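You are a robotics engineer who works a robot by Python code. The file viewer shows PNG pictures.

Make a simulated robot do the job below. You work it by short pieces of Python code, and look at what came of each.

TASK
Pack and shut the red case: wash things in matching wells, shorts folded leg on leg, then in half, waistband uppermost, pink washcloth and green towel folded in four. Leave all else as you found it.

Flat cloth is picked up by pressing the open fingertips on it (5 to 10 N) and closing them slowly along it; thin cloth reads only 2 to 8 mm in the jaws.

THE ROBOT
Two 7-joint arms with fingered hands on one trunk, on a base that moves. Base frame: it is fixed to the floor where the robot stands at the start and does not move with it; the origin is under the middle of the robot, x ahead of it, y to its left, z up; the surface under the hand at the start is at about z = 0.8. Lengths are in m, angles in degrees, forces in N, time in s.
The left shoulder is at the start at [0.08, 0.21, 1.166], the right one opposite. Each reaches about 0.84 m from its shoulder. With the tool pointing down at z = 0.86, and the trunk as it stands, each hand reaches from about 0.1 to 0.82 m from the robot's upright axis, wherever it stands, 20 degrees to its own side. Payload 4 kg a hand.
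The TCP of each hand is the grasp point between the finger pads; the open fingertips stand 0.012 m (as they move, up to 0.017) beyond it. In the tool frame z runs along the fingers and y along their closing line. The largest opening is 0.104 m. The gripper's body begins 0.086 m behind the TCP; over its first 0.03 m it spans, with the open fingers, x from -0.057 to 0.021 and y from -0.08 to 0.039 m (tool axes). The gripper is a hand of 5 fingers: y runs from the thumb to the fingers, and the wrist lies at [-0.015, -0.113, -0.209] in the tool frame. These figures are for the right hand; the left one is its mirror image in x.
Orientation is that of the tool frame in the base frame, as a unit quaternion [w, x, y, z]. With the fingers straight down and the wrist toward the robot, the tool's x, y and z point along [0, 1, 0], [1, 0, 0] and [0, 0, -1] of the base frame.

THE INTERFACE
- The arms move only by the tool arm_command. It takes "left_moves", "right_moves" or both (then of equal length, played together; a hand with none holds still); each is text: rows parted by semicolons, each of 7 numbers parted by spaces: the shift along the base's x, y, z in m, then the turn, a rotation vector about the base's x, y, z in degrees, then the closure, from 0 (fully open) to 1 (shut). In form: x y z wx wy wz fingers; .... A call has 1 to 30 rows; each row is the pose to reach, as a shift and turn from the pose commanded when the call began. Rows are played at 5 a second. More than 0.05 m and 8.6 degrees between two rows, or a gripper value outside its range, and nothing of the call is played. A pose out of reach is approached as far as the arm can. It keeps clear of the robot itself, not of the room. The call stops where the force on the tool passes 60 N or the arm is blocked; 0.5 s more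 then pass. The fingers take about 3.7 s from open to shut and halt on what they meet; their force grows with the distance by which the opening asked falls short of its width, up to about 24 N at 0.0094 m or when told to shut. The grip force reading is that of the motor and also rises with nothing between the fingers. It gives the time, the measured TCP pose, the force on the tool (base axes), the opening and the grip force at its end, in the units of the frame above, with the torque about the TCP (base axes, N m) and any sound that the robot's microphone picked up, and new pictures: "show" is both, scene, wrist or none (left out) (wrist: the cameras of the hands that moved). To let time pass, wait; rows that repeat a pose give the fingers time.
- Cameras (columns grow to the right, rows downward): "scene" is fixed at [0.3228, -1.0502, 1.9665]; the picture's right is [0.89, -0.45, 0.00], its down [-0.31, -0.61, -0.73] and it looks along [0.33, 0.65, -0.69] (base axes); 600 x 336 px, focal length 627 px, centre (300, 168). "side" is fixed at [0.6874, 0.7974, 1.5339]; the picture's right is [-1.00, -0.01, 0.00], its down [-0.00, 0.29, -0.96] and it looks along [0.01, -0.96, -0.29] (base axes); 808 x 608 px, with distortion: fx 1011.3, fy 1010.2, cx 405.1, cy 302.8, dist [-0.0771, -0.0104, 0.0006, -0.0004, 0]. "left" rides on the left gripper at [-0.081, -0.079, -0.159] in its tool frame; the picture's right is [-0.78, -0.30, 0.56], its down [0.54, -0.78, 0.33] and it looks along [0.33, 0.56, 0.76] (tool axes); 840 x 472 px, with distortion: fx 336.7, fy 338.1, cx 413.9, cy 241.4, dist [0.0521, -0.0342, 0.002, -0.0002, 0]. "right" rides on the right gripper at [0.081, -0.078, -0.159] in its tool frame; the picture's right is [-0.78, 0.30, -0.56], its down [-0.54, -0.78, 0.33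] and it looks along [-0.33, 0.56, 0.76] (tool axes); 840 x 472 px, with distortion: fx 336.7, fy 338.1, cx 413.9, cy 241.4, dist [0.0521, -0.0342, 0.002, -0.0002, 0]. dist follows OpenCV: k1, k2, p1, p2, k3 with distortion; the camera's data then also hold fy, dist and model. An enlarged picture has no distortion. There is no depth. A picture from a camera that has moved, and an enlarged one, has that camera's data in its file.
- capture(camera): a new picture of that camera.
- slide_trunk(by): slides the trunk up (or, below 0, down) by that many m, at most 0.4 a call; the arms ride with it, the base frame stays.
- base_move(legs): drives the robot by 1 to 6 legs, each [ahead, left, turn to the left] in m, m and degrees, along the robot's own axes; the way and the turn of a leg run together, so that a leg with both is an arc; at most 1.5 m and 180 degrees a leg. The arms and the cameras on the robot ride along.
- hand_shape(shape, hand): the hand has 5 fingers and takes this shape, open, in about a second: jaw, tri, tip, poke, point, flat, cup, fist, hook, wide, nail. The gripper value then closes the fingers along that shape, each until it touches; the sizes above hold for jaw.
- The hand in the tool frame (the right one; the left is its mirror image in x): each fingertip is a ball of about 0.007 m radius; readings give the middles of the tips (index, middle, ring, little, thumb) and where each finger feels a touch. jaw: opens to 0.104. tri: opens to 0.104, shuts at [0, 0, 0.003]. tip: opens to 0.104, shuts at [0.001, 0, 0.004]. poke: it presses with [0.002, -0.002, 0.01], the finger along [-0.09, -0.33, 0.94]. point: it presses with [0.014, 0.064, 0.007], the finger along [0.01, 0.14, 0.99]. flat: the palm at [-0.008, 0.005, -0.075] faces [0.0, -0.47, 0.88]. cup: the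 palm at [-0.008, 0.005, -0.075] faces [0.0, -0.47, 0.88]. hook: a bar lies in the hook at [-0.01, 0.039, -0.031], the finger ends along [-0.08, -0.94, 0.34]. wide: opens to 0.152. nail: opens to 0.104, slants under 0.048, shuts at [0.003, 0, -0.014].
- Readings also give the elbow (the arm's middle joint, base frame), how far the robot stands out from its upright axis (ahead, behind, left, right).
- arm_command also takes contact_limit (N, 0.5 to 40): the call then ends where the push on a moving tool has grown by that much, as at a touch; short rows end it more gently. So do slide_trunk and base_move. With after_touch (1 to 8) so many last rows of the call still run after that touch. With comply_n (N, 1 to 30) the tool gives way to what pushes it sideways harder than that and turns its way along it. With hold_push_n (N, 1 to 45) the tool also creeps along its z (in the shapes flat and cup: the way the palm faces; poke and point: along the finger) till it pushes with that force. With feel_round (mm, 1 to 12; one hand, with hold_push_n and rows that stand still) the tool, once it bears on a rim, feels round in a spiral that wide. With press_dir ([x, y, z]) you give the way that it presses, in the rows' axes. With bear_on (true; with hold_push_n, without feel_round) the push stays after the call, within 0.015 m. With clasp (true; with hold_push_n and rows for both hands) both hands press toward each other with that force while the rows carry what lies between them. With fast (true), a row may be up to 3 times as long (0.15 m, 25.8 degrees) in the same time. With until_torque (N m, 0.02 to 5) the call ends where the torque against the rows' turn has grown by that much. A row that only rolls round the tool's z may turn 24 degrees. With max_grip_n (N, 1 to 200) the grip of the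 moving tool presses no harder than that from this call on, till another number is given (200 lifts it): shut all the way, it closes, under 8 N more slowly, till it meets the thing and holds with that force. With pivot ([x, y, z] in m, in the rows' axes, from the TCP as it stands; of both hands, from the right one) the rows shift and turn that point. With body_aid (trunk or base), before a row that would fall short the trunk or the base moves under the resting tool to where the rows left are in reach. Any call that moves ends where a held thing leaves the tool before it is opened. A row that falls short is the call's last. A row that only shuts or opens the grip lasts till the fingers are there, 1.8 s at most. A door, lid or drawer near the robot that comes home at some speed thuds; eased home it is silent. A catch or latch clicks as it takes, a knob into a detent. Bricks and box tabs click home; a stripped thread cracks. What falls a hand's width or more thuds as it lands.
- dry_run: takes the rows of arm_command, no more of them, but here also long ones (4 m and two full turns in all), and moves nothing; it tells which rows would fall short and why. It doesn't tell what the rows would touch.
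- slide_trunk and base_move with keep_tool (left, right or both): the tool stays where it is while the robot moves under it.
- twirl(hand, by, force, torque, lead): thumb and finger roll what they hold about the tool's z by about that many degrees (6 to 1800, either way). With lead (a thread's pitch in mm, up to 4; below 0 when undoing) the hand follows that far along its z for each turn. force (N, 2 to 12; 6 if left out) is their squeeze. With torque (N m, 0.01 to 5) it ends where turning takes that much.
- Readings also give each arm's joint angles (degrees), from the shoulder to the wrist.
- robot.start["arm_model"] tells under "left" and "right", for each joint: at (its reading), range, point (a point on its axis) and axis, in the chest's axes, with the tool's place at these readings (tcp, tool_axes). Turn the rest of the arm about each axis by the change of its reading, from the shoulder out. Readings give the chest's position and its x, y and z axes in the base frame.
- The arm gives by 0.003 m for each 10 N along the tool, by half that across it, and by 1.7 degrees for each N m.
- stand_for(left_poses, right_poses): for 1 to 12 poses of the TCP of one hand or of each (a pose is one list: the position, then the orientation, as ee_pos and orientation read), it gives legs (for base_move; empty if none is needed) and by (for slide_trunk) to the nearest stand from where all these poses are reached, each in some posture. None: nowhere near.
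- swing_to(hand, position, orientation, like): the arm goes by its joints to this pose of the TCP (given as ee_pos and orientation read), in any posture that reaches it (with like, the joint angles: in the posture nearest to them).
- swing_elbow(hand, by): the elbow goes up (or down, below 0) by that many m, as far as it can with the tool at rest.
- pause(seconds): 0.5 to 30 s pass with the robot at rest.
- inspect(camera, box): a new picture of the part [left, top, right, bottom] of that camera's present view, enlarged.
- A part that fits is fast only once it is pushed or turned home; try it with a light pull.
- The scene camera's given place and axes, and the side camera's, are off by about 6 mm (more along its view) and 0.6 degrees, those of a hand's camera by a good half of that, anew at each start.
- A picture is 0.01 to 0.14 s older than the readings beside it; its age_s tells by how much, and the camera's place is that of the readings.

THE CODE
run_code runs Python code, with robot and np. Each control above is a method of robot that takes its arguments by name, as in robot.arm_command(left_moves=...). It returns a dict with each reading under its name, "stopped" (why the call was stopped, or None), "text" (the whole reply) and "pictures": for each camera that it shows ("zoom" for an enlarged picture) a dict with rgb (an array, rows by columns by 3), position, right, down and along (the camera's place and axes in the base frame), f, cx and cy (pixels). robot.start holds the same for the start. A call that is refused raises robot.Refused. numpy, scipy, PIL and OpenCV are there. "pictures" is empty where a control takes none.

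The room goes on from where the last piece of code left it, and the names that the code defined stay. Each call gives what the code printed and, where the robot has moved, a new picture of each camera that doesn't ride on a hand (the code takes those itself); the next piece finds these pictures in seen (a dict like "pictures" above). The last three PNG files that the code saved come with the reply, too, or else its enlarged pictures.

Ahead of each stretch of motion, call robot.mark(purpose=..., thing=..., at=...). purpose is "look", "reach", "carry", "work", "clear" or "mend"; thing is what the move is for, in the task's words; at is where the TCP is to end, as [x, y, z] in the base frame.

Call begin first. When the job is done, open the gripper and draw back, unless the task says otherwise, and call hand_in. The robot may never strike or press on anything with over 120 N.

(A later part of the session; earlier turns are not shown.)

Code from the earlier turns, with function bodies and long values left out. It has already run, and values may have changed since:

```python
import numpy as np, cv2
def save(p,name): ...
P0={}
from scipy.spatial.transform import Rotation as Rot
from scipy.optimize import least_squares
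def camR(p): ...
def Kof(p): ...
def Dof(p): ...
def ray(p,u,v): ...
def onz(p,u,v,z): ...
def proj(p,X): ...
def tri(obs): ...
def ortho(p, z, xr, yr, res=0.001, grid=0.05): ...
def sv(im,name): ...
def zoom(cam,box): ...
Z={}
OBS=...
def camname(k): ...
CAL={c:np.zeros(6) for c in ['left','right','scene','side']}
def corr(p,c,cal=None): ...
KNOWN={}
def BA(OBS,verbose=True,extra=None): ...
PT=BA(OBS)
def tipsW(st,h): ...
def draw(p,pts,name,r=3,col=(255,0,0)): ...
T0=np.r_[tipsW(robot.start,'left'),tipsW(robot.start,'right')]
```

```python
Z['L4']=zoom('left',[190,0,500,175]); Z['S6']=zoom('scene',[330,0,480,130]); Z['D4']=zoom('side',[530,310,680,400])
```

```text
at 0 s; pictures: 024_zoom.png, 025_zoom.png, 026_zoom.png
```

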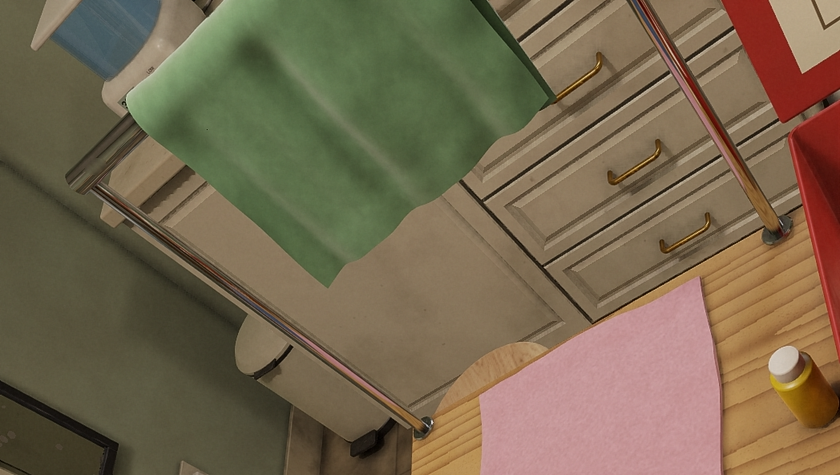

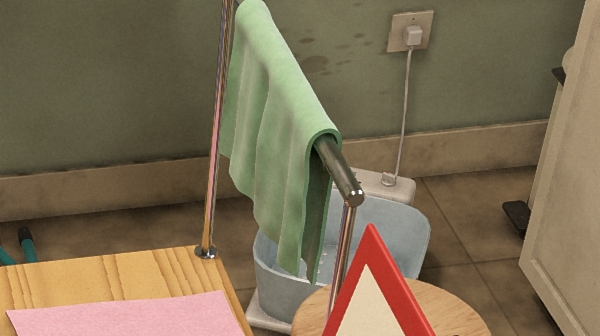

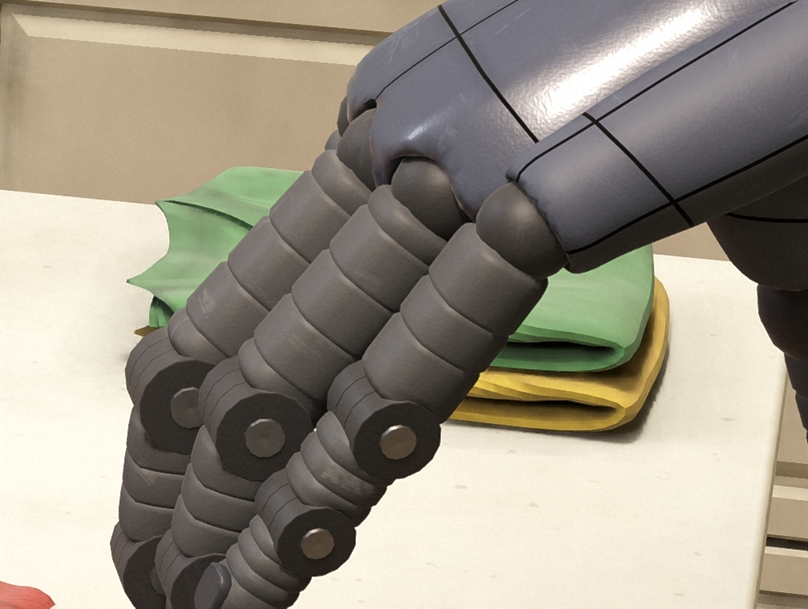

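```python
def C(k): return corr(Z[k],camname(k))
Lc,Rc,Sc,Dc=[corr(P0[c],c) for c in ['left','right','scene','side']]
ZT=0.80
print('table FL',onz(Sc,167,116,ZT),'FR',onz(Rc,225,381,ZT), onz(C('D2'),706,436,ZT))
print('table BL',onz(C('S3'),345,13,ZT), 'front edge pts',onz(C('R1'),0,313,ZT),onz(C('R1'),180,473,ZT),onz(C('S1'),106,330,ZT),onz(C('S1'),99,95,ZT))
print('back edge',onz(C('L3'),240,183,ZT),onz(C('L3'),470,53,ZT),onz(C('L3'),40,300,ZT))
print('post r',onz(C('L4'),776,232,ZT),'post l',onz(C('L4'),423,429,ZT))
a=PT['rim_fl']-PT['rim_fr'];b=PT['rim_bl']-PT['rim_br'];print(np.degrees(np.arctan2(-a[0],a[1])),np.degrees(np.arctan2(-b[0],b[1])))
a=PT['rim_bl']-PT['rim_fl'];b=PT['rim_br']-PT['rim_fr'];print(np.degrees(np.arctan2(a[1],a[0])),np.degrees(np.arctan2(b[1],b[0])),np.linalg.norm(a))
print('towel front right bottom',tri([(C('L4'),549,103),(C('S6'),297,276)]))
print('towel back right bottom',tri([(C('L4'),557,98),(C('S6'),313,289)]))
print('towel front left bottom',tri([(C('L4'),329,288),(C('S6'),217,153)]))
print('towel top left',tri([(C('L4'),127,98),(C('S6'),247,0)]))
print('rail left end',tri([(C('L4'),76,184),(Dc,20,388)]))
print('rail right end',tri([(C('S6'),355,197),(Dc,24,386)]))
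print('lid top left corner',tri([(Sc,433,87),(Dc,48,367)]),'top right',tri([(Sc,510,225),(Dc,226,269),(C('R2'),830,152)]))
print('lid bottom right',tri([(C('R3'),655,211),(C('S2'),553,243)]))
print('tab',tri([(Sc,466,139),(Dc,146,300)]))
print('base corner',onz(Rc,45,378,0.25),onz(Rc,45,378,0.3))
```

```text
table FL [0.61   0.4434 0.8   ] FR [ 0.3553 -0.4223  0.8   ] [ 0.3558 -0.4156  0.8   ]
table BL [1.2059 0.2593 0.8   ] front edge pts [ 0.4478 -0.1029  0.8   ] [ 0.4137 -0.2194  0.8   ] [ 0.3973 -0.276   0.8   ] [ 0.4706 -0.0312  0.8   ]
back edge [1.1423 0.0421 0.8   ] [ 1.0827 -0.1584  0.8   ] [1.2039 0.2661 0.8   ]
post r [ 1.078  -0.1316  0.8   ] post l [1.1924 0.2517 0.8   ]
-16.759158047619113 -16.31187427888207
-16.4933455343299 -16.29194262630994 0.23943415411668859
towel front right bottom (array([ 1.0968, -0.0502,  1.0032]), [0.0007, 0.0007])
towel back right bottom (array([ 1.1128, -0.0571,  0.9904]), [0.0024, 0.0024])
towel front left bottom (array([1.1468, 0.1784, 0.9946]), [0.0001, 0.0001])
towel top left (array([1.1592, 0.1674, 1.1762]), [0.0002, 0.0002])
rail left end (array([0.9556, 0.1397, 1.243 ]), [0.0254, 0.0254])
rail right end (array([ 1.0756, -0.1411,  1.1582]), [0.0011, 0.0011])
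lid top left corner (array([ 1.0641, -0.1838,  1.1617]), [0.0004, 0.0004]) top right (array([ 0.9452, -0.5721,  1.1642]), [0.0013, 0.0009, 0.0012])
lid bottom right (array([ 0.8978, -0.5572,  0.9223]), [0.0001, 0.0001])
tab (array([ 1.0058, -0.3705,  1.1792]), [0.0004, 0.0004])
base corner [ 0.2558 -0.129   0.25  ] [ 0.2584 -0.1389  0.3   ]
at 0 s; pictures: none, as the robot has not moved
```

```python
TH=-16.5
RT=Rot.from_euler('z',TH,degrees=True)
def W(u,v=None,z=None):
    return RT.apply(np.array(u if v is None else [u,v,z],float))
def T(X): return RT.inv().apply(np.array(X,float))
def orthoT(p,z,ur,vr,res=0.001,grid=0.05,alpha=0.25):
    us=np.arange(ur[1],ur[0],-res); vs=np.arange(vr[1],vr[0],-res)
    V,U=np.meshgrid(vs,us); uv=proj(p,W(np.c_[U.ravel(),V.ravel(),np.full(U.size,z)]))
    im=cv2.remap(np.asarray(p['rgb']).astype(np.uint8),uv[:,0].reshape(U.shape).astype(np.float32),uv[:,1].reshape(U.shape).astype(np.float32),cv2.INTER_CUBIC)
    im=np.ascontiguousarray(im)
    if grid:
        ov=im.copy()
        for x in np.arange(np.ceil(ur[0]/grid-1e-6)*grid,ur[1],grid):
            r=int(round((ur[1]-x)/res)); cv2.line(ov,(0,r),(im.shape[1],r),(255,255,255),1)
            for I in(im,ov): cv2.putText(I,f'{x:.2f}',(2,r-2),0,0.4,(255,255,0),1)
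        for y in np.arange(np.ceil(vr[0]/grid-1e-6)*grid,vr[1],grid):
            c=int(round((vr[1]-y)/res)); cv2.line(ov,(c,0),(c,im.shape[0]),(255,255,255),1)
            for I in(im,ov): cv2.putText(I,f'{y:.2f}',(c+2,12),0,0.4,(255,255,0),1)
        im=cv2.addWeighted(im,1-alpha,ov,alpha,0)
    return im
for n in PT: print(n,T(PT[n]))
Z['S7']=zoom('scene',[160,80,420,226])
sv(orthoT(C('S7'),0.804,(0.42,1.12),(0.05,0.65),res=0.0008),'a.png')
sv(orthoT(Lc,0.802,(0.42,1.12),(-0.32,0.65)),'b.png')
# sizes of wells and bottles
def diam(k,p1,p2,z): return np.linalg.norm(onz(C(k),*p1,z)-onz(C(k),*p2,z))
zw=0.8862
for n,a,b in [('yellow',(91,168),(152,168)),('green',(191,154),(253,154)),('purple',(120,281),(185,281)),('orange',(224,264),(288,264)),('black',(299,194),(351,194)),('pink',(358,128),(431,128)),('blue',(388,232),(483,232))]:
    print('well',n,round(diam('S2',a,b,zw),4))
for n,a,b,ca,cb,zz in [('green',(211,45),(246,45),(214,31),(240,31),.866),('purple',(220,135),(256,135),(223,120),(250,120),.866),('black',(165,175),(193,175),(166,161),(188,161),.858),('pink',(282,247),(327,247),(286,233),(320,233),.862),('blue',(307,64),(360,64),(307,64),(360,64),.864)]:
    print('bottle',n,round(diam('S1',a,b,zz-(0.012 if n!='blue' else 0)),4),round(diam('S1',ca,cb,zz),4))
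print('orange',diam('D2',(188,325),(260,325),0.853),diam('D2',(199,297),(251,297),0.865),'pink',diam('D2',(209,482),(304,482),0.85),diam('D2',(225,447),(292,447),0.862))
```

```text
c_green [0.5861 0.1026 0.8659]
c_purple [ 0.5856 -0.0039  0.8655]
c_black [ 0.532  -0.0343  0.8582]
c_pink [ 0.629  -0.129   0.8619]
c_orange [ 0.6662 -0.2399  0.865 ]
c_yellow [0.8773 0.1741 0.8668]
c_blue [0.6774 0.0473 0.8638]
w_yellow [ 0.8165 -0.1689  0.8862]
w_green [ 0.8734 -0.1689  0.8862]
w_purple [ 0.8164 -0.2418  0.8862]
w_orange [ 0.8733 -0.2419  0.8862]
w_black [ 0.9222 -0.2048  0.8862]
w_pink [ 0.9729 -0.1689  0.8862]
w_blue [ 0.9729 -0.2402  0.8863]
div_far [ 1.0124 -0.1308  0.893 ]
rim_fl [0.7734 0.1245 0.9165]
rim_br [ 1.0141 -0.2785  0.9161]
rim_fr [ 0.7716 -0.2793  0.9162]
rim_bl [1.0128 0.1246 0.9159]
sheet_bl [1.0107 0.1212 0.8026]
t_pink_nr [0.8154 0.2583 0.8036]
t_pink_fr [1.0646 0.251  0.8036]
t_pink_fl [1.0707 0.4994 0.8037]
post_l [1.0711 0.5777 0.8015]
shorts_wr [0.8038 0.2258 0.8083]
well yellow 0.0337
well green 0.0344
well purple 0.0345
well orange 0.0341
well black 0.0284
well pink 0.0409
well blue 0.0512
bottle green 0.0323 0.024
bottle purple 0.0315 0.0236
bottle black 0.0242 0.0189
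bottle pink 0.0371 0.028
bottle blue 0.0479 0.0479
orange 0.031651333324084534 0.022851712745290916 pink 0.038251265026931276 0.027036943910189185
at 0 s; pictures: a.png, b.png
```

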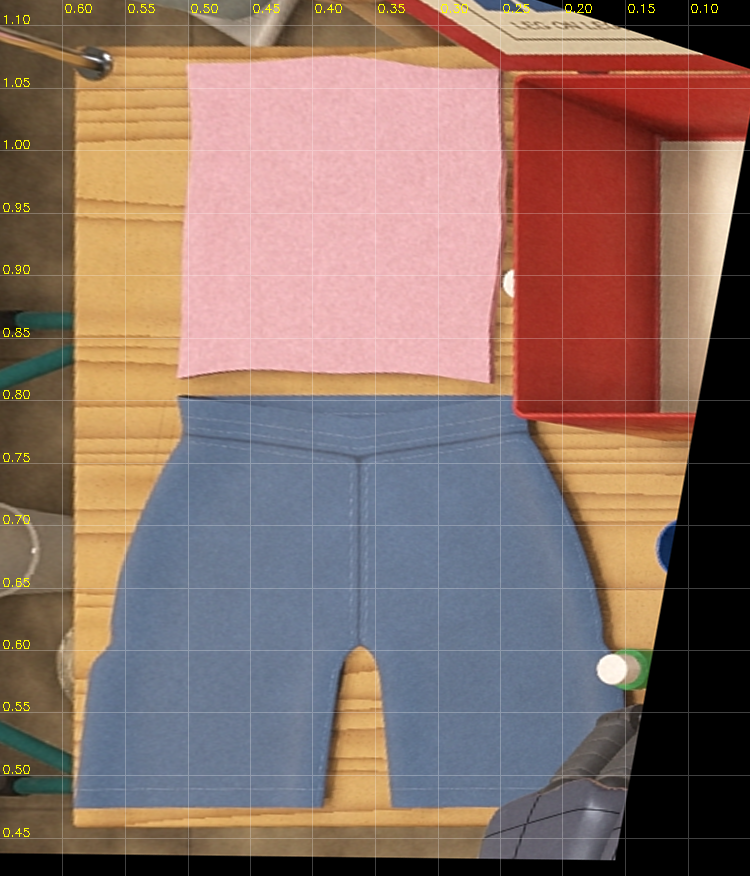

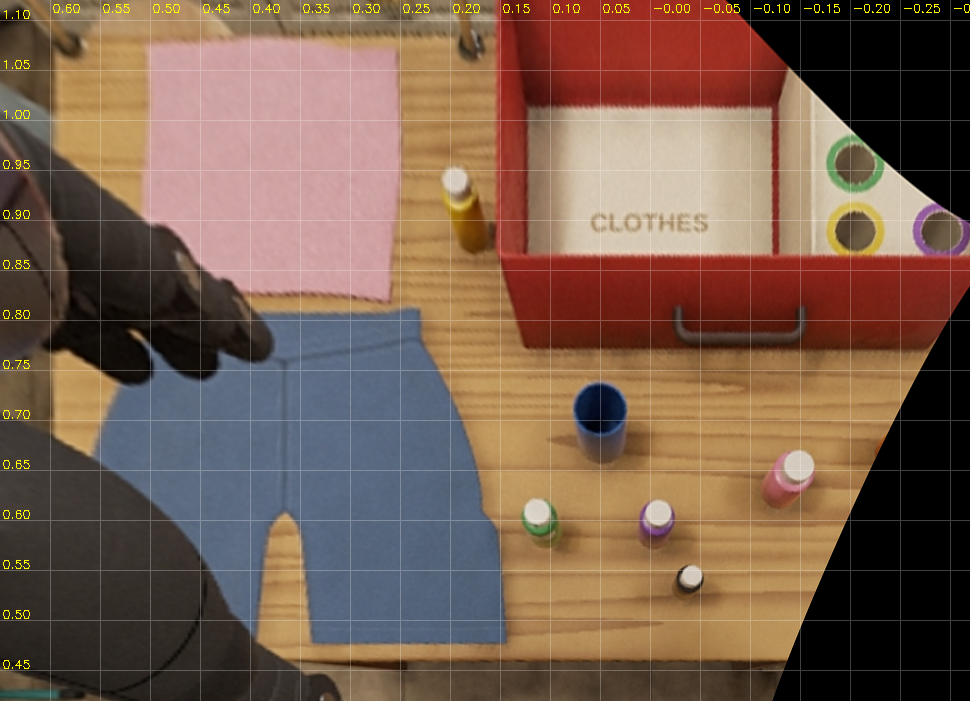

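```python
Z['R4']=zoom('right',[0,260,380,472]); Z['L5']=zoom('left',[0,20,270,240]); Z['S8']=zoom('scene',[395,285,455,325])
```

```text
at 0 s; pictures: 028_zoom.png, 029_zoom.png, 030_zoom.png
```

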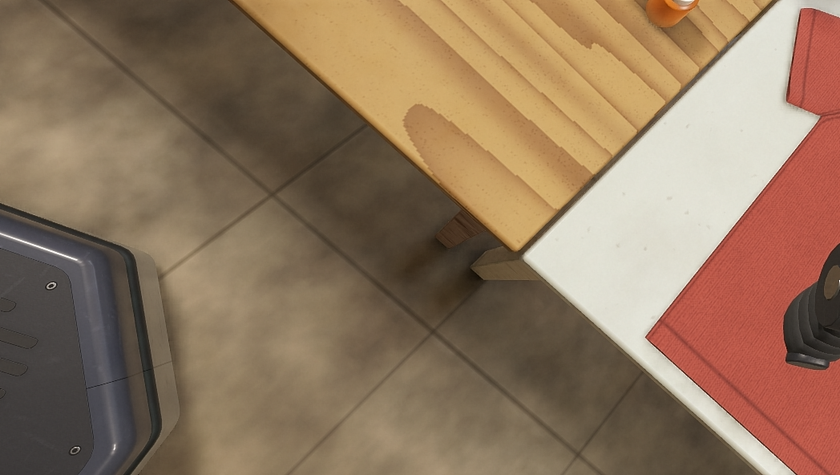

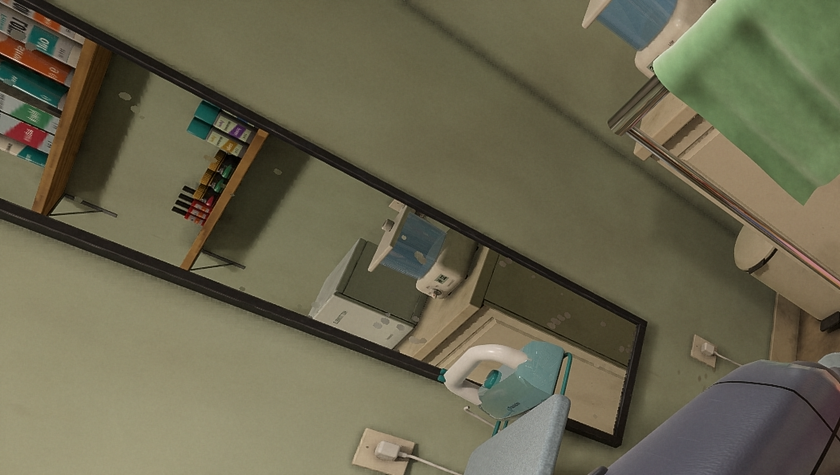

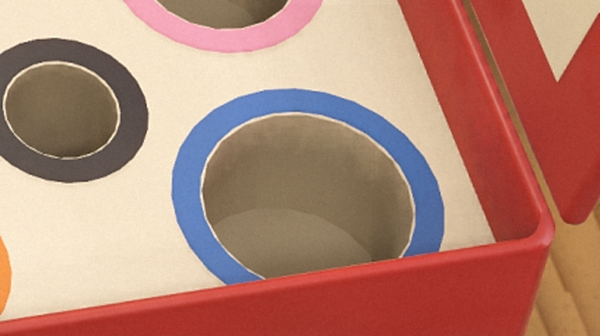

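```python
for z in [0.86,0.85,0.845,0.84,0.835]:
    X=onz(C('S8'),285,208,z); print(z,np.linalg.norm((X-PT['w_blue'])[:2]))
print('leg',T(onz(C('R4'),447,245,0)),T(onz(C('R4'),437,235,0)),T(onz(C('R4'),472,267,0)))
for z in (0.05,0.1,0.2): print('base',onz(C('R4'),150,255,z),onz(C('R4'),178,420,z))
AM=robot.start['arm_model']
def fk(h,q):
    m=AM[h]; R=np.eye(3); t=np.zeros(3); pts=[]; axs=[]
    for i in range(7):
        a=np.array(m['axis'][i]); a=a/np.linalg.norm(a); p=np.array(m['point'][i])
        pts.append(R@p+t); axs.append(R@a)
        Ri=Rot.from_rotvec(a*np.radians(q[i]-m['at'][i])).as_matrix()
        t=R@(p-Ri@p)+t; R=R@Ri
    return R@np.array(m['tcp'])+t, R@np.array(m['tool_axes']).T, np.array(pts), np.array(axs)
def ik(h,pos,Rm,q0=None,w=0.002):
    m=AM[h]; rg=np.array(m['range']); q0=np.array(m['at'] if q0 is None else q0,float); mid=rg.mean(1); half=(rg[:,1]-rg[:,0])/2
    def f(q):
        p,R,_,_=fk(h,q); return np.r_[(p-pos)*10,Rot.from_matrix(R@Rm.T).as_rotvec()*2,w*3*((q-mid)/half)**3,w*(q-q0)/60]
    s=least_squares(f,np.clip(q0,rg[:,0]+2.1,rg[:,1]-2.1),bounds=(rg[:,0]+2,rg[:,1]-2))
    p,R,pts,_=fk(h,s.x); return s.x,np.linalg.norm(p-pos),np.degrees(np.linalg.norm(Rot.from_matrix(R@Rm.T).as_rotvec())),pts
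RD=np.array([[0,1,0],[1,0,0],[0,0,-1]],float).T
def OR(yaw=0,pitch=0,roll=0):
    # tool orientation in table axes: yaw about z (left +), pitch>0: fingers lean forward (along tool y), roll about tool y-horizontal
    return Rot.from_euler('z',yaw,degrees=True).as_matrix()@Rot.from_euler('y',-pitch,degrees=True).as_matrix()@Rot.from_euler('x',roll,degrees=True).as_matrix()@RD
def test(h,P,R,stand,cz=1.166,q0=None):
    q,e,er,pts=ik(h,np.array(P)-[stand[0],stand[1],cz],R,q0); print(h,np.round(P,3),'q',np.round(q),'err %.3f %.1f'%(e,er),'elbow',np.round(pts[3]+[stand[0],stand[1],cz],2),'wrist',np.round(pts[5]+[stand[0],stand[1],cz],2)); return q
for st in [(0.2,0.03),(0.24,0.03)]:
    print(st)
    for n in ['c_orange','c_black','c_green','c_blue']:
        for yaw in (0,30): test('right',T(PT[n])-[0,0,0.008],OR(yaw),st)
    for n in ['w_purple','w_pink','w_blue']:
        for yaw in (0,30): test('right',T(PT[n])+[0,0,0.02],OR(yaw),st)
    test('left',T(PT['c_yellow']),OR(0),st);test('left',T(PT['w_yellow'])+[0,0,.02],OR(-30),st);test('left',T(PT['w_green'])+[0,0,.02],OR(-30),st)
```

```text
0.86 0.015105531038863808
0.85 0.021969732686122737
0.845 0.025450096783290337
0.84 0.028947202239011396
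0.835 0.03245563784401456
leg [ 0.4778 -0.2754  0.    ] [ 0.479  -0.2532  0.    ] [ 0.4778 -0.328   0.    ]
base [ 0.243  -0.1013  0.05  ] [ 0.0963 -0.248   0.05  ]
base [ 0.2456 -0.1107  0.1   ] [ 0.1044 -0.252   0.1   ]
base [ 0.251  -0.1296  0.2   ] [ 0.1204 -0.2602  0.2   ]
(0.2, 0.03)
right [ 0.666 -0.24   0.857] q [ 77.  51. -88. 112.  35. -73.  30.] err 0.000 0.0 elbow [ 0.31 -0.41  0.98] wrist [ 0.55 -0.25  1.07]
right [ 0.666 -0.24   0.857] q [ 77.  47. -78. 103.  59. -72. -15.] err 0.000 0.0 elbow [ 0.31 -0.4   0.96] wrist [ 0.58 -0.31  1.07]
right [ 0.532 -0.034  0.85 ] q [  33.   62. -111.  130.   19.  -99.   97.] err 0.000 0.0 elbow [ 0.49 -0.34  1.03] wrist [ 0.42 -0.05  1.06]
right [ 0.532 -0.034  0.85 ] q [  57.   54. -112.  132.   22.  -75.   50.] err 0.000 0.0 elbow [ 0.4 -0.4  1. ] wrist [ 0.44 -0.1   1.06]
right [0.586 0.103 0.858] q [  0.  73. -98. 102.  35. -95. 104.] err 0.000 0.0 elbow [ 0.56 -0.2   1.08] wrist [0.47 0.09 1.07]
right [0.586 0.103 0.858] q [ 14.  58. -90. 108.  27. -81.  61.] err 0.000 0.0 elbow [ 0.52 -0.26  1.01] wrist [0.5  0.03 1.07]
right [0.677 0.047 0.856] q [ 15.  65. -89.  96.  28. -87.  81.] err 0.000 0.0 elbow [ 0.53 -0.27  1.04] wrist [0.56 0.03 1.06]
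right [0.677 0.047 0.856] q [ 25.  56. -82.  99.  34. -72.  40.] err 0.000 0.0 elbow [ 0.49 -0.3   1.  ] wrist [ 0.59 -0.02  1.06]
right [ 0.816 -0.242  0.906] q [ 48.  66. -71.  79.  47. -69.  26.] err 0.000 0.0 elbow [ 0.45 -0.39  1.04] wrist [ 0.7  -0.26  1.12]
right [ 0.816 -0.242  0.906] q [ 48.  66. -65.  69.  70. -67. -18.] err 0.000 0.0 elbow [ 0.45 -0.39  1.04] wrist [ 0.73 -0.31  1.12]
right [ 0.973 -0.169  0.906] q [  9.  80. -59.  19.  51. -54.  10.] err 0.000 0.0 elbow [ 0.56 -0.24  1.1 ] wrist [ 0.86 -0.18  1.12]
right [ 0.973 -0.169  0.906] q [  7.  83. -49.   4.  73. -55. -42.] err 0.006 1.7 elbow [ 0.57 -0.23  1.12] wrist [ 0.87 -0.24  1.11]
right [ 0.973 -0.24   0.906] q [ 14.  81. -56.  15.  56. -52.  -2.] err 0.000 0.0 elbow [ 0.56 -0.26  1.11] wrist [ 0.86 -0.26  1.12]
right [ 0.973 -0.24   0.906] q [ 14.  83. -50.   4.  77. -56. -49.] err 0.011 3.3 elbow [ 0.56 -0.26  1.12] wrist [ 0.86 -0.3   1.11]
left [0.877 0.174 0.867] q [ 24.  70. -77.  61.  44. -61.  40.] err 0.000 0.0 elbow [0.53 0.37 1.06] wrist [0.76 0.19 1.08]
left [ 0.817 -0.169  0.906] q [-22.  79. -69.  32.  51. -57.  26.] err 0.000 0.0 elbow [0.56 0.15 1.1 ] wrist [ 0.73 -0.1   1.12]
left [ 0.873 -0.169  0.906] q [-32.  84. -55.   4.  50. -47.   8.] err 0.007 1.9 elbow [0.54 0.1  1.12] wrist [ 0.77 -0.09  1.11]
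(0.24, 0.03)
right [ 0.666 -0.24   0.857] q [ 61.  11. -47. 120.  15. -90.  -7.] err 0.000 0.0 elbow [ 0.33 -0.22  0.87] wrist [ 0.55 -0.25  1.07]
right [ 0.666 -0.24   0.857] q [ 88.  51. -88. 111.  62. -69. -13.] err 0.000 0.0 elbow [ 0.31 -0.41  0.98] wrist [ 0.58 -0.31  1.07]
right [ 0.532 -0.034  0.85 ] q [  27.   64. -117.  134.   18. -105.  109.] err 0.000 0.0 elbow [ 0.55 -0.32  1.04] wrist [ 0.42 -0.05  1.06]
right [ 0.532 -0.034  0.85 ] q [  56.   57. -121.  138.   15.  -77.   61.] err 0.000 0.0 elbow [ 0.45 -0.4   1.01] wrist [ 0.44 -0.1   1.06]
right [0.586 0.103 0.858] q [  -4.   76. -102.  107.   39.  -98.  113.] err 0.000 0.0 elbow [ 0.61 -0.18  1.1 ] wrist [0.47 0.09 1.07]
right [0.586 0.103 0.858] q [ 13.  58. -94. 114.  25. -85.  69.] err 0.000 0.0 elbow [ 0.56 -0.25  1.01] wrist [0.5  0.03 1.07]
right [0.677 0.047 0.856] q [ 15.  66. -94. 104.  29. -91.  88.] err 0.000 0.0 elbow [ 0.58 -0.27  1.05] wrist [0.56 0.03 1.06]
right [0.677 0.047 0.856] q [ 27.  55. -87. 106.  30. -75.  45.] err 0.000 0.0 elbow [ 0.53 -0.31  0.99] wrist [ 0.59 -0.02  1.06]
right [ 0.816 -0.242  0.906] q [ 55.  65. -74.  90.  46. -71.  29.] err 0.000 0.0 elbow [ 0.46 -0.41  1.03] wrist [ 0.7  -0.26  1.12]
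right [ 0.816 -0.242  0.906] q [ 55.  64. -69.  80.  69. -69. -14.] err 0.000 0.0 elbow [ 0.45 -0.41  1.03] wrist [ 0.73 -0.31  1.12]
right [ 0.973 -0.169  0.906] q [ 19.  74. -62.  42.  47. -61.  20.] err 0.000 0.0 elbow [ 0.58 -0.29  1.08] wrist [ 0.86 -0.18  1.12]
right [ 0.973 -0.169  0.906] q [ 18.  76. -53.  29.  68. -61. -29.] err 0.000 0.0 elbow [ 0.59 -0.28  1.08] wrist [ 0.88 -0.24  1.12]
right [ 0.973 -0.24   0.906] q [ 25.  74. -60.  40.  51. -59.  10.] err 0.000 0.0 elbow [ 0.57 -0.32  1.08] wrist [ 0.86 -0.26  1.12]
right [ 0.973 -0.24   0.906] q [ 21.  78. -49.  21.  71. -63. -41.] err 0.000 0.0 elbow [ 0.58 -0.3   1.09] wrist [ 0.88 -0.31  1.12]
left [0.877 0.174 0.867] q [ 30.  69. -81.  73.  42. -65.  46.] err 0.000 0.0 elbow [0.55 0.4  1.06] wrist [0.76 0.19 1.08]
left [ 0.817 -0.169  0.906] q [-17.  77. -73.  47.  48. -62.  37.] err 0.000 0.0 elbow [0.6  0.17 1.09] wrist [ 0.73 -0.1   1.12]
left [ 0.873 -0.169  0.906] q [-25.  80. -67.  24.  53. -55.  21.] err 0.000 0.0 elbow [0.59 0.13 1.11] wrist [ 0.78 -0.1   1.12]
at 0 s; pictures: none, as the robot has not moved
```

```python
ST=dict(robot.start)
def upd(r):
    for k,v in r.items():
        if k not in('pictures','text'): ST[k]=v
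    return r
def pose(h):
    q=ST[h+'_orientation']; R=Rot.from_quat([q[1],q[2],q[3],q[0]])
    return T(ST[h+'_ee_pos']),(RT.inv()*R).as_matrix()
def ypr(R):
    e=Rot.from_matrix(R@RD.T).as_euler('ZYX',degrees=True); return np.round([e[0],-e[1],e[2]],1)
def stand():
    x,y,hd=ST['robot x, y, heading']; return T([x,y,0])[:2],hd-TH
def rep(hs=('left','right')):
    for h in hs:
        p,R=pose(h); print(h,'T',p,'ypr',ypr(R),'gap',ST[h+'_finger_gap'],'gf',ST[h+'_finger_force'],'F',np.round(T(ST[h+'_wrist_force']),1),'q',np.round(ST[h+'_joint angles']))
    print('stand',stand(),'chest z',ST['chest position'][2],'t',ST['clock'],'stopped',ST['stopped'])
def leg_to(u,v,hd=0):
    x,y,h0=ST['robot x, y, heading']; d=W(u,v,0)-[x,y,0]; d=Rot.from_euler('z',-h0,degrees=True).apply(d)[:2]
    th=np.radians(hd+TH-h0)
    if abs(th)>1e-4: d=np.linalg.solve(np.array([[np.sin(th),-(1-np.cos(th))],[1-np.cos(th),np.sin(th)]])/th,d)
    return [round(float(d[0]),4),round(float(d[1]),4),round(float(np.degrees(th)),2)]
lg=leg_to(0.235,0.05); print(lg)
robot.mark(purpose='reach',thing='wash things',at=[float(x) for x in W(0.73,0.04,1.19)])
r=upd(robot.base_move(legs=[lg])); print(r['text']); rep()
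```

```text
[0.2416, 0.018, -16.2]
clock: 3.4
left_ee_pos: [0.7143, -0.1635, 1.1919]
left_orientation: [-0.002, 0.8, 0.6, 0.0]
left_wrist_force: [-0.7, -0.3, 0.5]
left_moment: [0.18, -0.13, 0.12]
left_finger_gap: 0.1036
left_finger_force: 0.1
left_shape: jaw
left_fingertips: [[-0.0061, 0.058, 0.0029], [0.0109, 0.059, 0.0045], [0.0284, 0.0598, -0.0006], [0.0429, 0.0574, -0.0188], [-0.0003, -0.0594, 0.0025]]
left_joint angles: [7.3, 107.9, -59.2, 80.6, 65.5, -111.1, 64.1]
left_elbow: [0.665, 0.1361, 1.248]
right_ee_pos: [0.5022, -0.5501, 1.256]
right_orientation: [-0.002, 0.799, 0.601, 0.0]
right_wrist_force: [-0.6, 0.7, -0.7]
right_moment: [-0.02, -0.17, 0.02]
right_finger_gap: 0.1036
right_finger_force: 0.2
right_shape: jaw
right_fingertips: [[0.0062, 0.0579, 0.0029], [-0.0105, 0.0581, 0.0042], [-0.0278, 0.0589, -0.0003], [-0.043, 0.057, -0.0194], [0.0002, -0.0588, 0.0017]]
right_joint angles: [79.4, 102.9, -33.5, 79.1, 90.4, -110.5, 6.0]
right_elbow: [0.22, -0.533, 1.217]
trunk travel left (down, up): [-0.541, 0.299]
robot x, y, heading: [0.2374, -0.0192, -16.5]
stands out: [0.57, 0.27, 0.33, 0.56]
chest position: [0.2447, -0.0186, 1.1656]
chest axes: [[0.9604, -0.2787, -0.0033], [0.2787, 0.9604, 0.0015], [0.0027, -0.0024, 1.0]]
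left T [0.7313 0.0461 1.1919] ypr [ 0.2 -0.2  0.1] gap 0.1036 gf 0.1 F [-0.6 -0.5  0.5] q [   7.  108.  -59.   81.   66. -111.   64.]
right T [ 0.6378 -0.3848  1.256 ] ypr [ 0.4 -0.2  0.1] gap 0.1036 gf 0.2 F [-0.8  0.5 -0.7] q [  79.  103.  -34.   79.   90. -110.    6.]
stand (array([0.2331, 0.049 ]), 0.0) chest z 1.1656 t 3.4 stopped None
at 3 s; pictures: scene, side
```

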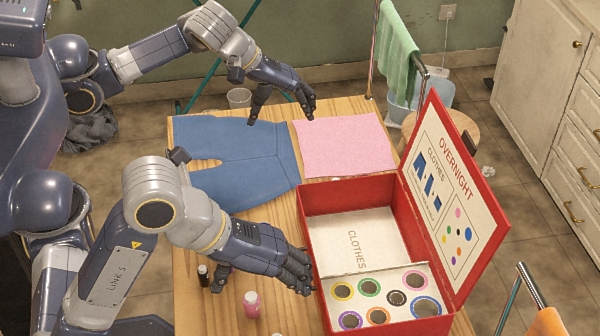

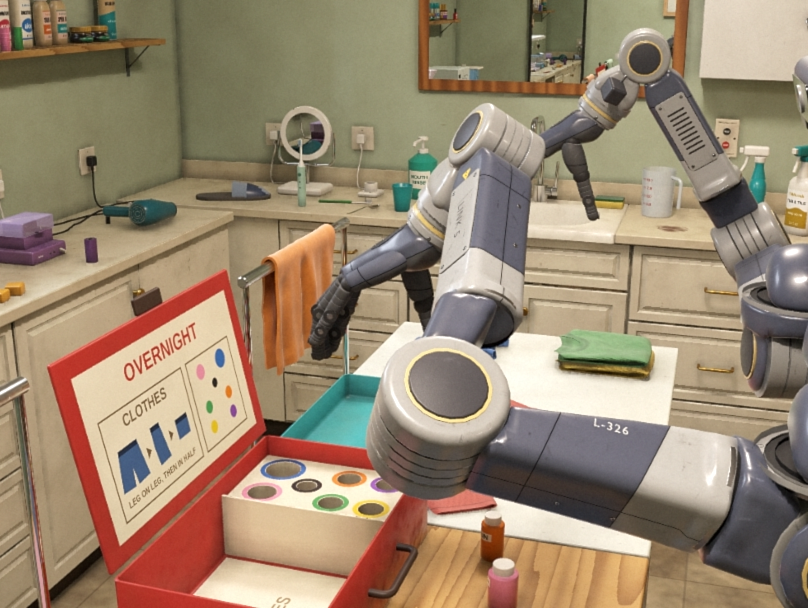

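```python
def cap(c,name=None):
    p=robot.capture(camera=c)['pictures'][c]
    if name: save(p,name)
    return p
def zoomat(cam,X,half,base=None):
    # zoom round a world point, half = half width in px of the plain picture
    p=corr(base or cap(cam),cam); u,v=proj(p,X)[0]; H,Wd=p['rgb'].shape[:2]
    hv=half*H/Wd; u=min(max(u,half),Wd-half); v=min(max(v,hv),H-hv)
    return zoom(cam,[round(u-half),round(v-hv),round(u+half),round(v+hv)])
l1=cap('left','a.png'); r1=cap('right','b.png')
```

```text
at 3 s; pictures: a.png, b.png
```

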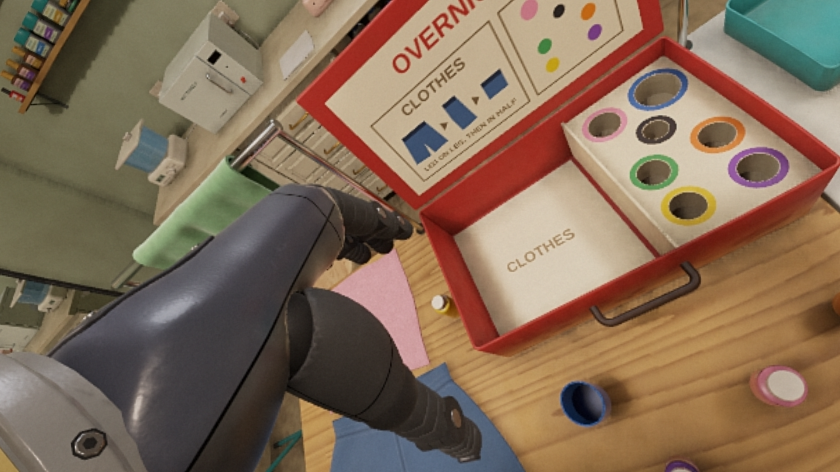

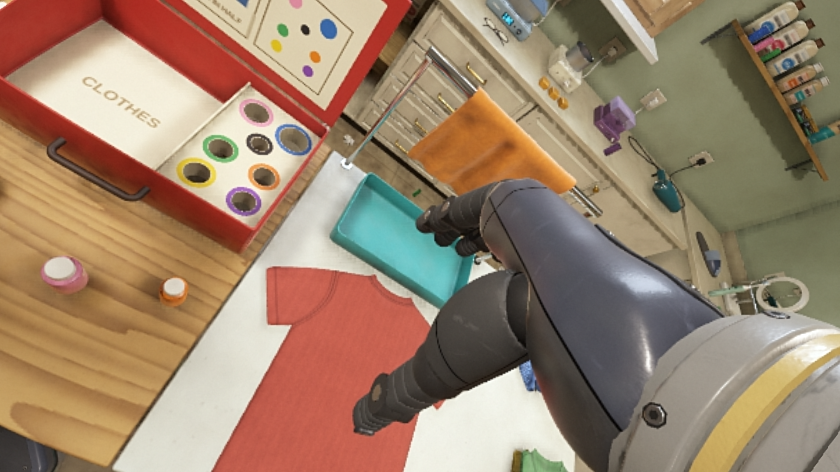

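```python
from scipy.ndimage import map_coordinates, gaussian_filter
WR={'yellow':.017,'green':.017,'purple':.017,'orange':.017,'black':.0142,'pink':.0204,'blue':.0256}
def fitcirc(pts,c0,r0,fixr=False):
    def f(x): return (np.hypot(pts[:,0]-x[0],pts[:,1]-x[1])-(r0 if fixr else x[2]))/0.0002
    s=least_squares(f,[c0[0],c0[1],r0],loss='cauchy',x_scale=0.001); res=np.abs(f(s.x))
    return s.x,(res<2).mean()
def circle_on(p,X,r0,span,mode,n=90,its=2):
    img=np.asarray(p['rgb']).astype(float); X=np.array(X,float); c=X[:2].copy(); r=r0; fr=0
    for it in range(its):
        an=np.linspace(0,2*np.pi,n,endpoint=False); rs=np.arange(r-span,r+span,0.0001)
        Pw=np.stack([c[0]+np.outer(np.cos(an),rs),c[1]+np.outer(np.sin(an),rs),np.full((n,len(rs)),X[2])],-1)
        uv=proj(p,Pw.reshape(-1,3)); ok=((uv[:,0]>0)&(uv[:,0]<img.shape[1]-1)&(uv[:,1]>0)&(uv[:,1]<img.shape[0]-1)).reshape(n,-1).all(1)
        col=np.stack([map_coordinates(img[...,k],[uv[:,1],uv[:,0]],order=1,mode='nearest') for k in range(3)],-1).reshape(n,len(rs),3)
        sig=col.min(-1) if mode in('ring','cap') else col[...,2]
        g=np.gradient(gaussian_filter(sig,(0,2)),axis=1)*(1 if mode=='ring' else -1)
        i=g.argmax(1); ok&=g.max(1)>0.8
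        pts=Pw[np.arange(n),i,:2][ok]
        if len(pts)<15: return None,0,0
        x,fr=fitcirc(pts,c,r); fr*=ok.mean(); c=x[:2]; r=x[2]; span=min(span,0.002)
    return np.array([c[0],c[1],X[2]]),r,fr
def add_wells(k,names=None,show=True,minfr=0.6):
    p=C(k)
    for n in names or WR:
        X,r,fr=circle_on(p,PT['w_'+n],WR[n]+0.0075,0.004,'ring')
        if X is None: continue
        if show: print(k,n,'d(T) mm',np.round(T(X-PT['w_'+n])[:2]*1000,1),'r %.4f fr %.2f'%(r,fr))
        if fr>minfr:
            OBS['w_'+n]=[o for o in OBS['w_'+n] if o[0]!=k]+[(k,*proj(p,X)[0])]
Z['L6']=zoom('left',[560,45,830,240]); Z['R5']=zoom('right',[140,85,340,225]); Z['L7']=zoom('left',[400,270,840,472])
for k in ['L2','R3','S2','D1','L6','R5']: add_wells(k)
```

```text
L2 yellow d(T) mm [1.  0.5] r 0.0246 fr 0.80
L2 green d(T) mm [0.9 0.6] r 0.0245 fr 1.00
L2 purple d(T) mm [1.2 0.5] r 0.0245 fr 0.83
L2 orange d(T) mm [1.1 0.8] r 0.0246 fr 0.61
L2 black d(T) mm [0.9 0.8] r 0.0210 fr 0.60
L2 pink d(T) mm [0.7 1.1] r 0.0274 fr 0.51
R3 yellow d(T) mm [0.6 0.2] r 0.0246 fr 0.84
R3 green d(T) mm [0.5 0.2] r 0.0246 fr 1.00
R3 purple d(T) mm [0.6 0.1] r 0.0245 fr 0.88
R3 orange d(T) mm [0.5 0.3] r 0.0246 fr 1.00
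R3 black d(T) mm [0.4 0.2] r 0.0210 fr 1.00
R3 pink d(T) mm [0.3 0.3] r 0.0273 fr 0.99
R3 blue d(T) mm [ 0.1 -0.3] r 0.0324 fr 1.00
S2 yellow d(T) mm [-0.3  0.5] r 0.0246 fr 1.00
S2 green d(T) mm [-0.3  0.5] r 0.0245 fr 1.00
S2 purple d(T) mm [-0.1  0.6] r 0.0245 fr 0.77
S2 orange d(T) mm [-0.1  0.6] r 0.0245 fr 0.78
S2 black d(T) mm [-0.3  0.4] r 0.0210 fr 1.00
S2 pink d(T) mm [-0.2  0.4] r 0.0275 fr 0.99
S2 blue d(T) mm [-0.3 -0.2] r 0.0323 fr 0.70
D1 yellow d(T) mm [ 0.1 -0.1] r 0.0246 fr 0.91
D1 green d(T) mm [ 0.2 -0.2] r 0.0246 fr 0.92
D1 purple d(T) mm [ 0.1 -0.2] r 0.0246 fr 1.00
D1 orange d(T) mm [ 0.2 -0.3] r 0.0246 fr 0.97
D1 black d(T) mm [ 0.3 -0.4] r 0.0211 fr 0.99
D1 pink d(T) mm [ 0.6 -0.2] r 0.0275 fr 0.81
D1 blue d(T) mm [ 0.4 -1. ] r 0.0325 fr 0.99
L6 yellow d(T) mm [1.1 0.3] r 0.0247 fr 1.00
L6 green d(T) mm [1.2 0.4] r 0.0246 fr 1.00
L6 purple d(T) mm [1.2 0.1] r 0.0246 fr 1.00
L6 orange d(T) mm [1.3 0.4] r 0.0246 fr 1.00
L6 black d(T) mm [1.4 0.4] r 0.0211 fr 1.00
L6 pink d(T) mm [1.6 0.7] r 0.0275 fr 0.92
L6 blue d(T) mm [1.4 0. ] r 0.0324 fr 0.99
R5 yellow d(T) mm [1.  1.5] r 0.0247 fr 1.00
R5 green d(T) mm [1.1 1.5] r 0.0246 fr 1.00
R5 purple d(T) mm [1.1 1.3] r 0.0246 fr 1.00
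R5 orange d(T) mm [1.1 1.4] r 0.0246 fr 1.00
R5 black d(T) mm [1.2 1.3] r 0.0211 fr 1.00
R5 pink d(T) mm [1.3 1.5] r 0.0275 fr 1.00
R5 blue d(T) mm [1.2 0.8] r 0.0325 fr 1.00
at 3 s; pictures: 035_zoom.png, 036_zoom.png, 037_zoom.png
```

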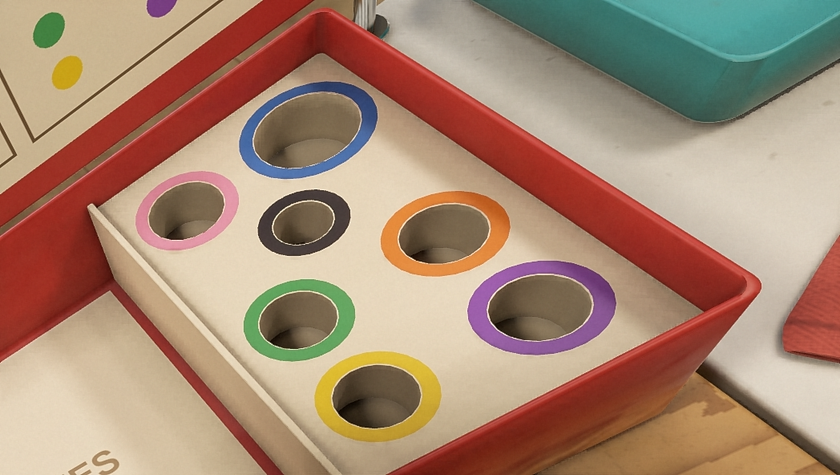

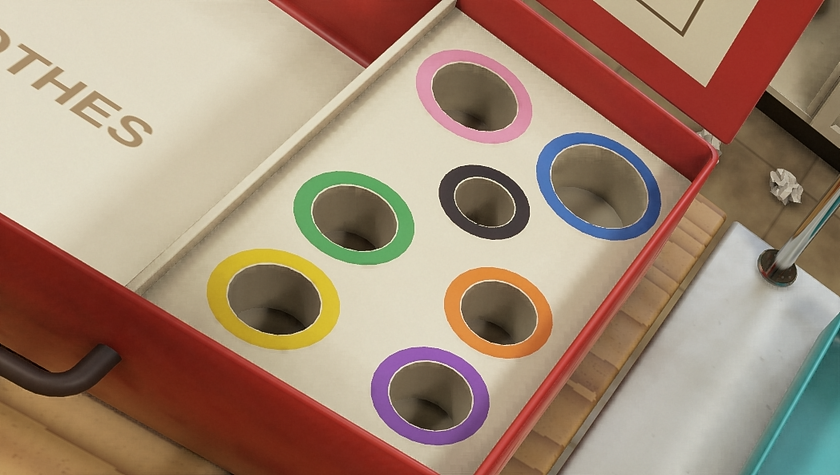

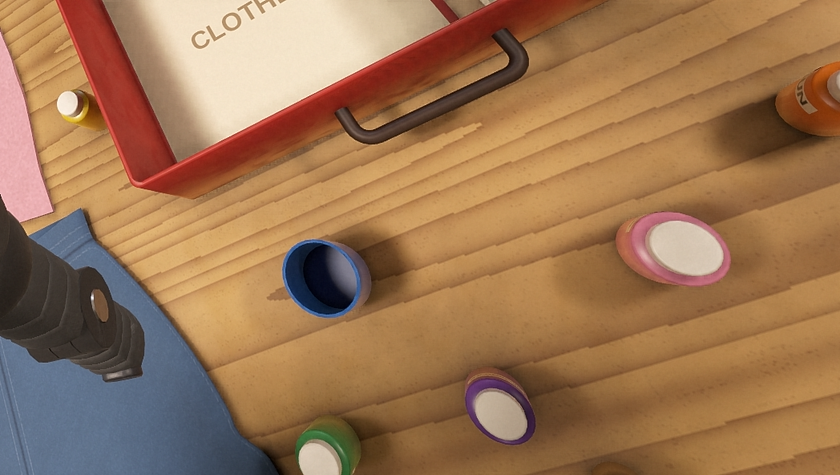

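```python
CR={'yellow':.0112,'green':.0112,'purple':.0112,'orange':.0112,'black':.009,'pink':.0132,'blue':.0235}
def add_caps(k,names,show=True,minfr=0.4,span=0.003):
    p=C(k)
    for n in names:
        X,r,fr=circle_on(p,PT['c_'+n]-[0,0,0.0005],CR[n],span,'cap' if n!='blue' else 'cup')
        if X is None: print(k,n,'none'); continue
        if show: print(k,n,'d(T) mm',np.round(T(X-PT['c_'+n])[:2]*1000,1),'r %.4f fr %.2f'%(r,fr))
Z['R6']=zoom('right',[20,235,220,330]); Z['L8']=zoom('left',[400,270,500,330])
OBS['c_yellow']+=[('L7',70,103.5)]; OBS['c_blue']+=[('L7',323,278)]; OBS['c_pink']+=[('L7',686,248)]; OBS['c_purple']+=[('L7',501,415)]; OBS['c_green']+=[('L7',320,460)]
PT=BA(OBS,verbose=False)
for c in CAL: print(c,CAL[c][:3]*1000,np.degrees(CAL[c][3:]))
for n in PT: print(n,T(PT[n]),[ (k,round(float(np.linalg.norm(proj(C(k),PT[n])[0]-[u,v])),1)) for k,u,v in OBS[n]])
from scipy.spatial.transform import Slerp
from scipy.interpolate import CubicSpline, PchipInterpolator
GR={'left':0.0,'right':0.0}
def cl(gap): return float(np.clip(1-gap/0.104,0,1))
def dense(h,wps,blend=0.04):
    """wps: list of (pos,R or None,closure or None) in table axes. polyline with rounded corners"""
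    p0,R0=pose(h); ps=[p0];Rs=[R0];gs=[GR[h]]
    for w in wps:
        ps.append(np.array(w[0],float)); Rs.append(Rs[-1] if len(w)<2 or w[1] is None else w[1]); gs.append(gs[-1] if len(w)<3 or w[2] is None else w[2])
    ps=np.array(ps); n=len(ps); t=np.linspace(0,n-1,(n-1)*200+1)
    P=np.stack([np.interp(t,np.arange(n),ps[:,k]) for k in range(3)],1)
    for i in range(1,n-1):
        la=np.linalg.norm(ps[i]-ps[i-1]); lb=np.linalg.norm(ps[i+1]-ps[i])
        if min(la,lb)<1e-4: continue
        b=min(blend,la/2,lb/2); ta=i-b/la; tb=i+b/lb; A=ps[i]+(ps[i-1]-ps[i])*b/la; B=ps[i]+(ps[i+1]-ps[i])*b/lb
        m=(t>=ta)&(t<=tb); s=np.where(t[m]<i,0.5*(t[m]-ta)/(i-ta+1e-12),0.5+0.5*(t[m]-i)/(tb-i+1e-12))[:,None]
        P[m]=(1-s)**2*A+2*s*(1-s)*ps[i]+s**2*B
    RR=Slerp(np.arange(n),Rot.from_matrix(np.array(Rs)))(t); G=np.interp(t,np.arange(n),gs)
    return P,RR,G
def cost(d,v,w):
    P,RR,G=d; dp=np.linalg.norm(np.diff(P,axis=0),axis=1)/v; dr=np.degrees((RR[1:]*RR[:-1].inv()).magnitude())/w; dg=np.abs(np.diff(G))/0.07
    return np.r_[0,np.cumsum(np.maximum(np.maximum(dp,dr),dg)+1e-9)]
def ease(n,a=0.22):
    s=np.linspace(0,1,400); vel=np.clip(np.minimum(s,1-s)/a,0,1)*0.75+0.25; c=np.cumsum(vel); c=(c-c[0])/(c[-1]-c[0])
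    return np.interp(np.arange(1,n+1)/n,s,c),vel.mean()
def rowtext(h,P,Rs,G):
    p0,R0=pose(h); rows=[]
    for p,R,g in zip(P,Rs,G):
        d=W(np.array(p)-p0); rv=W(Rot.from_matrix(R@R0.T).as_rotvec(degrees=True))
        rows.append(' '.join('%.4f'%x for x in d)+' '+' '.join('%.2f'%x for x in rv)+' %.3f'%g)
    return '; '.join(rows)
def plan(left=None,right=None,v=0.04,w=7.0,blend=0.04,n=None,hold=0,sync=False):
    ds={h:dense(h,wp,blend) for h,wp in(('left',left),('right',right)) if wp}
    cs={h:cost(d,v,w) for h,d in ds.items()}
    if sync and len(ds)==2:
        c=np.r_[0,np.cumsum(np.maximum(np.diff(cs['left']),np.diff(cs['right'])))]; cs={h:c for h in ds}
    N=n or max(1,int(np.ceil(max(c[-1] for c in cs.values())/ease(5)[1])))
    out={}
    for h,(P,RR,G) in ds.items():
        s=ease(N)[0]*cs[h][-1]; i=np.clip(np.searchsorted(cs[h],s-1e-9),0,len(P)-1); i[-1]=len(P)-1; i=np.r_[i,[i[-1]]*hold].astype(int)
        out[h]=(P[i],RR[i].as_matrix(),G[i])
    return out
def play(pl,dry=False,show=True,**kw):
    N=len(next(iter(pl.values()))[0])
    for a in range(0,N,30):
        args={h+'_moves':rowtext(h,P[a:a+30],R[a:a+30],G[a:a+30]) for h,(P,R,G) in pl.items()}
        if dry:
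            r=robot.dry_run(**args); print(N,'rows:',r['text']); return r
        r=upd(robot.arm_command(**args,**kw))
        for h,(P,R,G) in pl.items(): GR[h]=float(G[a:a+30][-1])
        if r['stopped']: break
    if show:
        for h,(P,R,G) in pl.items(): print(h,'err mm',np.round((pose(h)[0]-P[-1])*1000,1))
        rep(list(pl))
        if 'sound' in r['text'] or r['stopped']: print([l for l in r['text'].split('\n') if 'sound' in l or 'stop' in l])
    return r
def go(left=None,right=None,v=0.04,w=7.0,blend=0.04,n=None,hold=0,sync=False,dry=False,show=True,**kw):
    return play(plan(left,right,v,w,blend,n,hold,sync),dry=dry,show=show,**kw)
def mark(purpose,thing,P): robot.mark(purpose=purpose,thing=thing,at=[round(float(x),4) for x in W(P)])
Y=T(PT['c_yellow'])
go(left=[(Y+[-0.01,0.01,0.13],OR(0),cl(0.05)),(Y+[0,0,0.035],None,cl(0.048))],dry=True)
```

```text
left [-1.2722 -6.721   7.2794] [0.174  0.0549 0.0239]
right [ 0.7265  2.972  -2.614 ] [ 0.1386  0.1174 -0.2009]
scene [-4.7975  0.4857  1.296 ] [-0.0608 -0.4879 -0.1767]
side [ 2.5417 -0.884  -2.0222] [ 0.1097  0.2354 -0.156 ]
c_green [0.5882 0.1024 0.8633] [('L1', 1.0), ('R1', 0.7), ('S1', 0.9), ('L7', 1.7)]
c_purple [ 0.5867 -0.0048  0.8653] [('L1', 0.7), ('R1', 1.5), ('S1', 0.7), ('L7', 1.3)]
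c_black [ 0.5335 -0.0353  0.857 ] [('L1', 0.5), ('R1', 1.2), ('S1', 1.2)]
c_pink [ 0.6301 -0.13    0.8619] [('L1', 0.4), ('R1', 0.5), ('S1', 1.2), ('D2', 0.5), ('L7', 0.7)]
c_orange [ 0.6676 -0.2409  0.8652] [('R1', 0.4), ('D2', 0.4)]
c_yellow [0.8785 0.1728 0.867 ] [('L3', 0.3), ('R2', 0.4), ('L7', 0.9)]
c_blue [0.6784 0.046  0.8639] [('L1', 0.3), ('R1', 0.5), ('S1', 1.0), ('L7', 0.8)]
w_yellow [ 0.818  -0.1694  0.8871] [('L2', 0.2), ('R3', 0.6), ('S2', 0.4), ('D1', 0.7), ('L6', 0.2), ('R5', 0.4)]
w_green [ 0.8748 -0.1693  0.8871] [('L2', 0.1), ('R3', 0.5), ('S2', 0.3), ('D1', 0.3), ('L6', 0.4), ('R5', 0.4)]
w_purple [ 0.818  -0.2422  0.8871] [('L2', 0.3), ('R3', 0.5), ('S2', 0.0), ('D1', 0.7), ('L6', 0.4), ('R5', 0.5)]
w_orange [ 0.8748 -0.2421  0.8871] [('L2', 0.2), ('R3', 0.3), ('S2', 0.0), ('D1', 0.4), ('L6', 0.4), ('R5', 0.5)]
w_black [ 0.9236 -0.2051  0.8871] [('L2', 0.3), ('R3', 0.3), ('S2', 0.2), ('D1', 0.0), ('L6', 0.5), ('R5', 0.4)]
w_pink [ 0.9745 -0.1691  0.8871] [('R3', 0.5), ('S2', 0.3), ('D1', 0.4), ('L6', 0.4), ('R5', 0.4)]
w_blue [ 0.9744 -0.2409  0.8872] [('R3', 0.3), ('S2', 0.1), ('D1', 0.3), ('L6', 0.4), ('R5', 0.5)]
div_far [ 1.0138 -0.1317  0.8936] [('L2', 1.2), ('R3', 0.7), ('S2', 0.9), ('D1', 1.2)]
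rim_fl [0.7743 0.1233 0.9169] [('L3', 1.1), ('R2', 0.5), ('S3', 1.6)]
rim_br [ 1.0157 -0.2789  0.9167] [('R3', 1.1), ('S2', 1.3), ('D1', 0.7)]
rim_fr [ 0.773  -0.2801  0.9167] [('R3', 1.0), ('S2', 0.5), ('D1', 0.8)]
rim_bl [1.0138 0.1239 0.9164] [('R2', 2.5), ('S3', 1.7)]
sheet_bl [1.0106 0.1196 0.8043] [('L3', 0.5), ('R2', 0.7)]
t_pink_nr [0.8163 0.2567 0.8043] [('L3', 1.3), ('R2', 1.7), ('S3', 0.9)]
t_pink_fr [1.0655 0.2496 0.8043] [('L3', 0.4), ('R2', 0.8), ('S3', 0.2)]
t_pink_fl [1.0714 0.4973 0.8044] [('L3', 0.8), ('S3', 0.7)]
post_l [1.0712 0.5747 0.8029] [('L3', 0.5), ('S3', 0.6)]
shorts_wr [0.8051 0.2247 0.8081] [('L3', 0.1), ('R2', 0.1)]
12 rows: every row is in reach
left fingertips at the last pose, as now bent (base frame): [[0.944, -0.104, 0.9], [0.949, -0.088, 0.899], [0.955, -0.072, 0.903], [0.956, -0.057, 0.922], [0.833, -0.065, 0.901]]
at 3 s; pictures: scene, side, 038_zoom.png, 039_zoom.png
```

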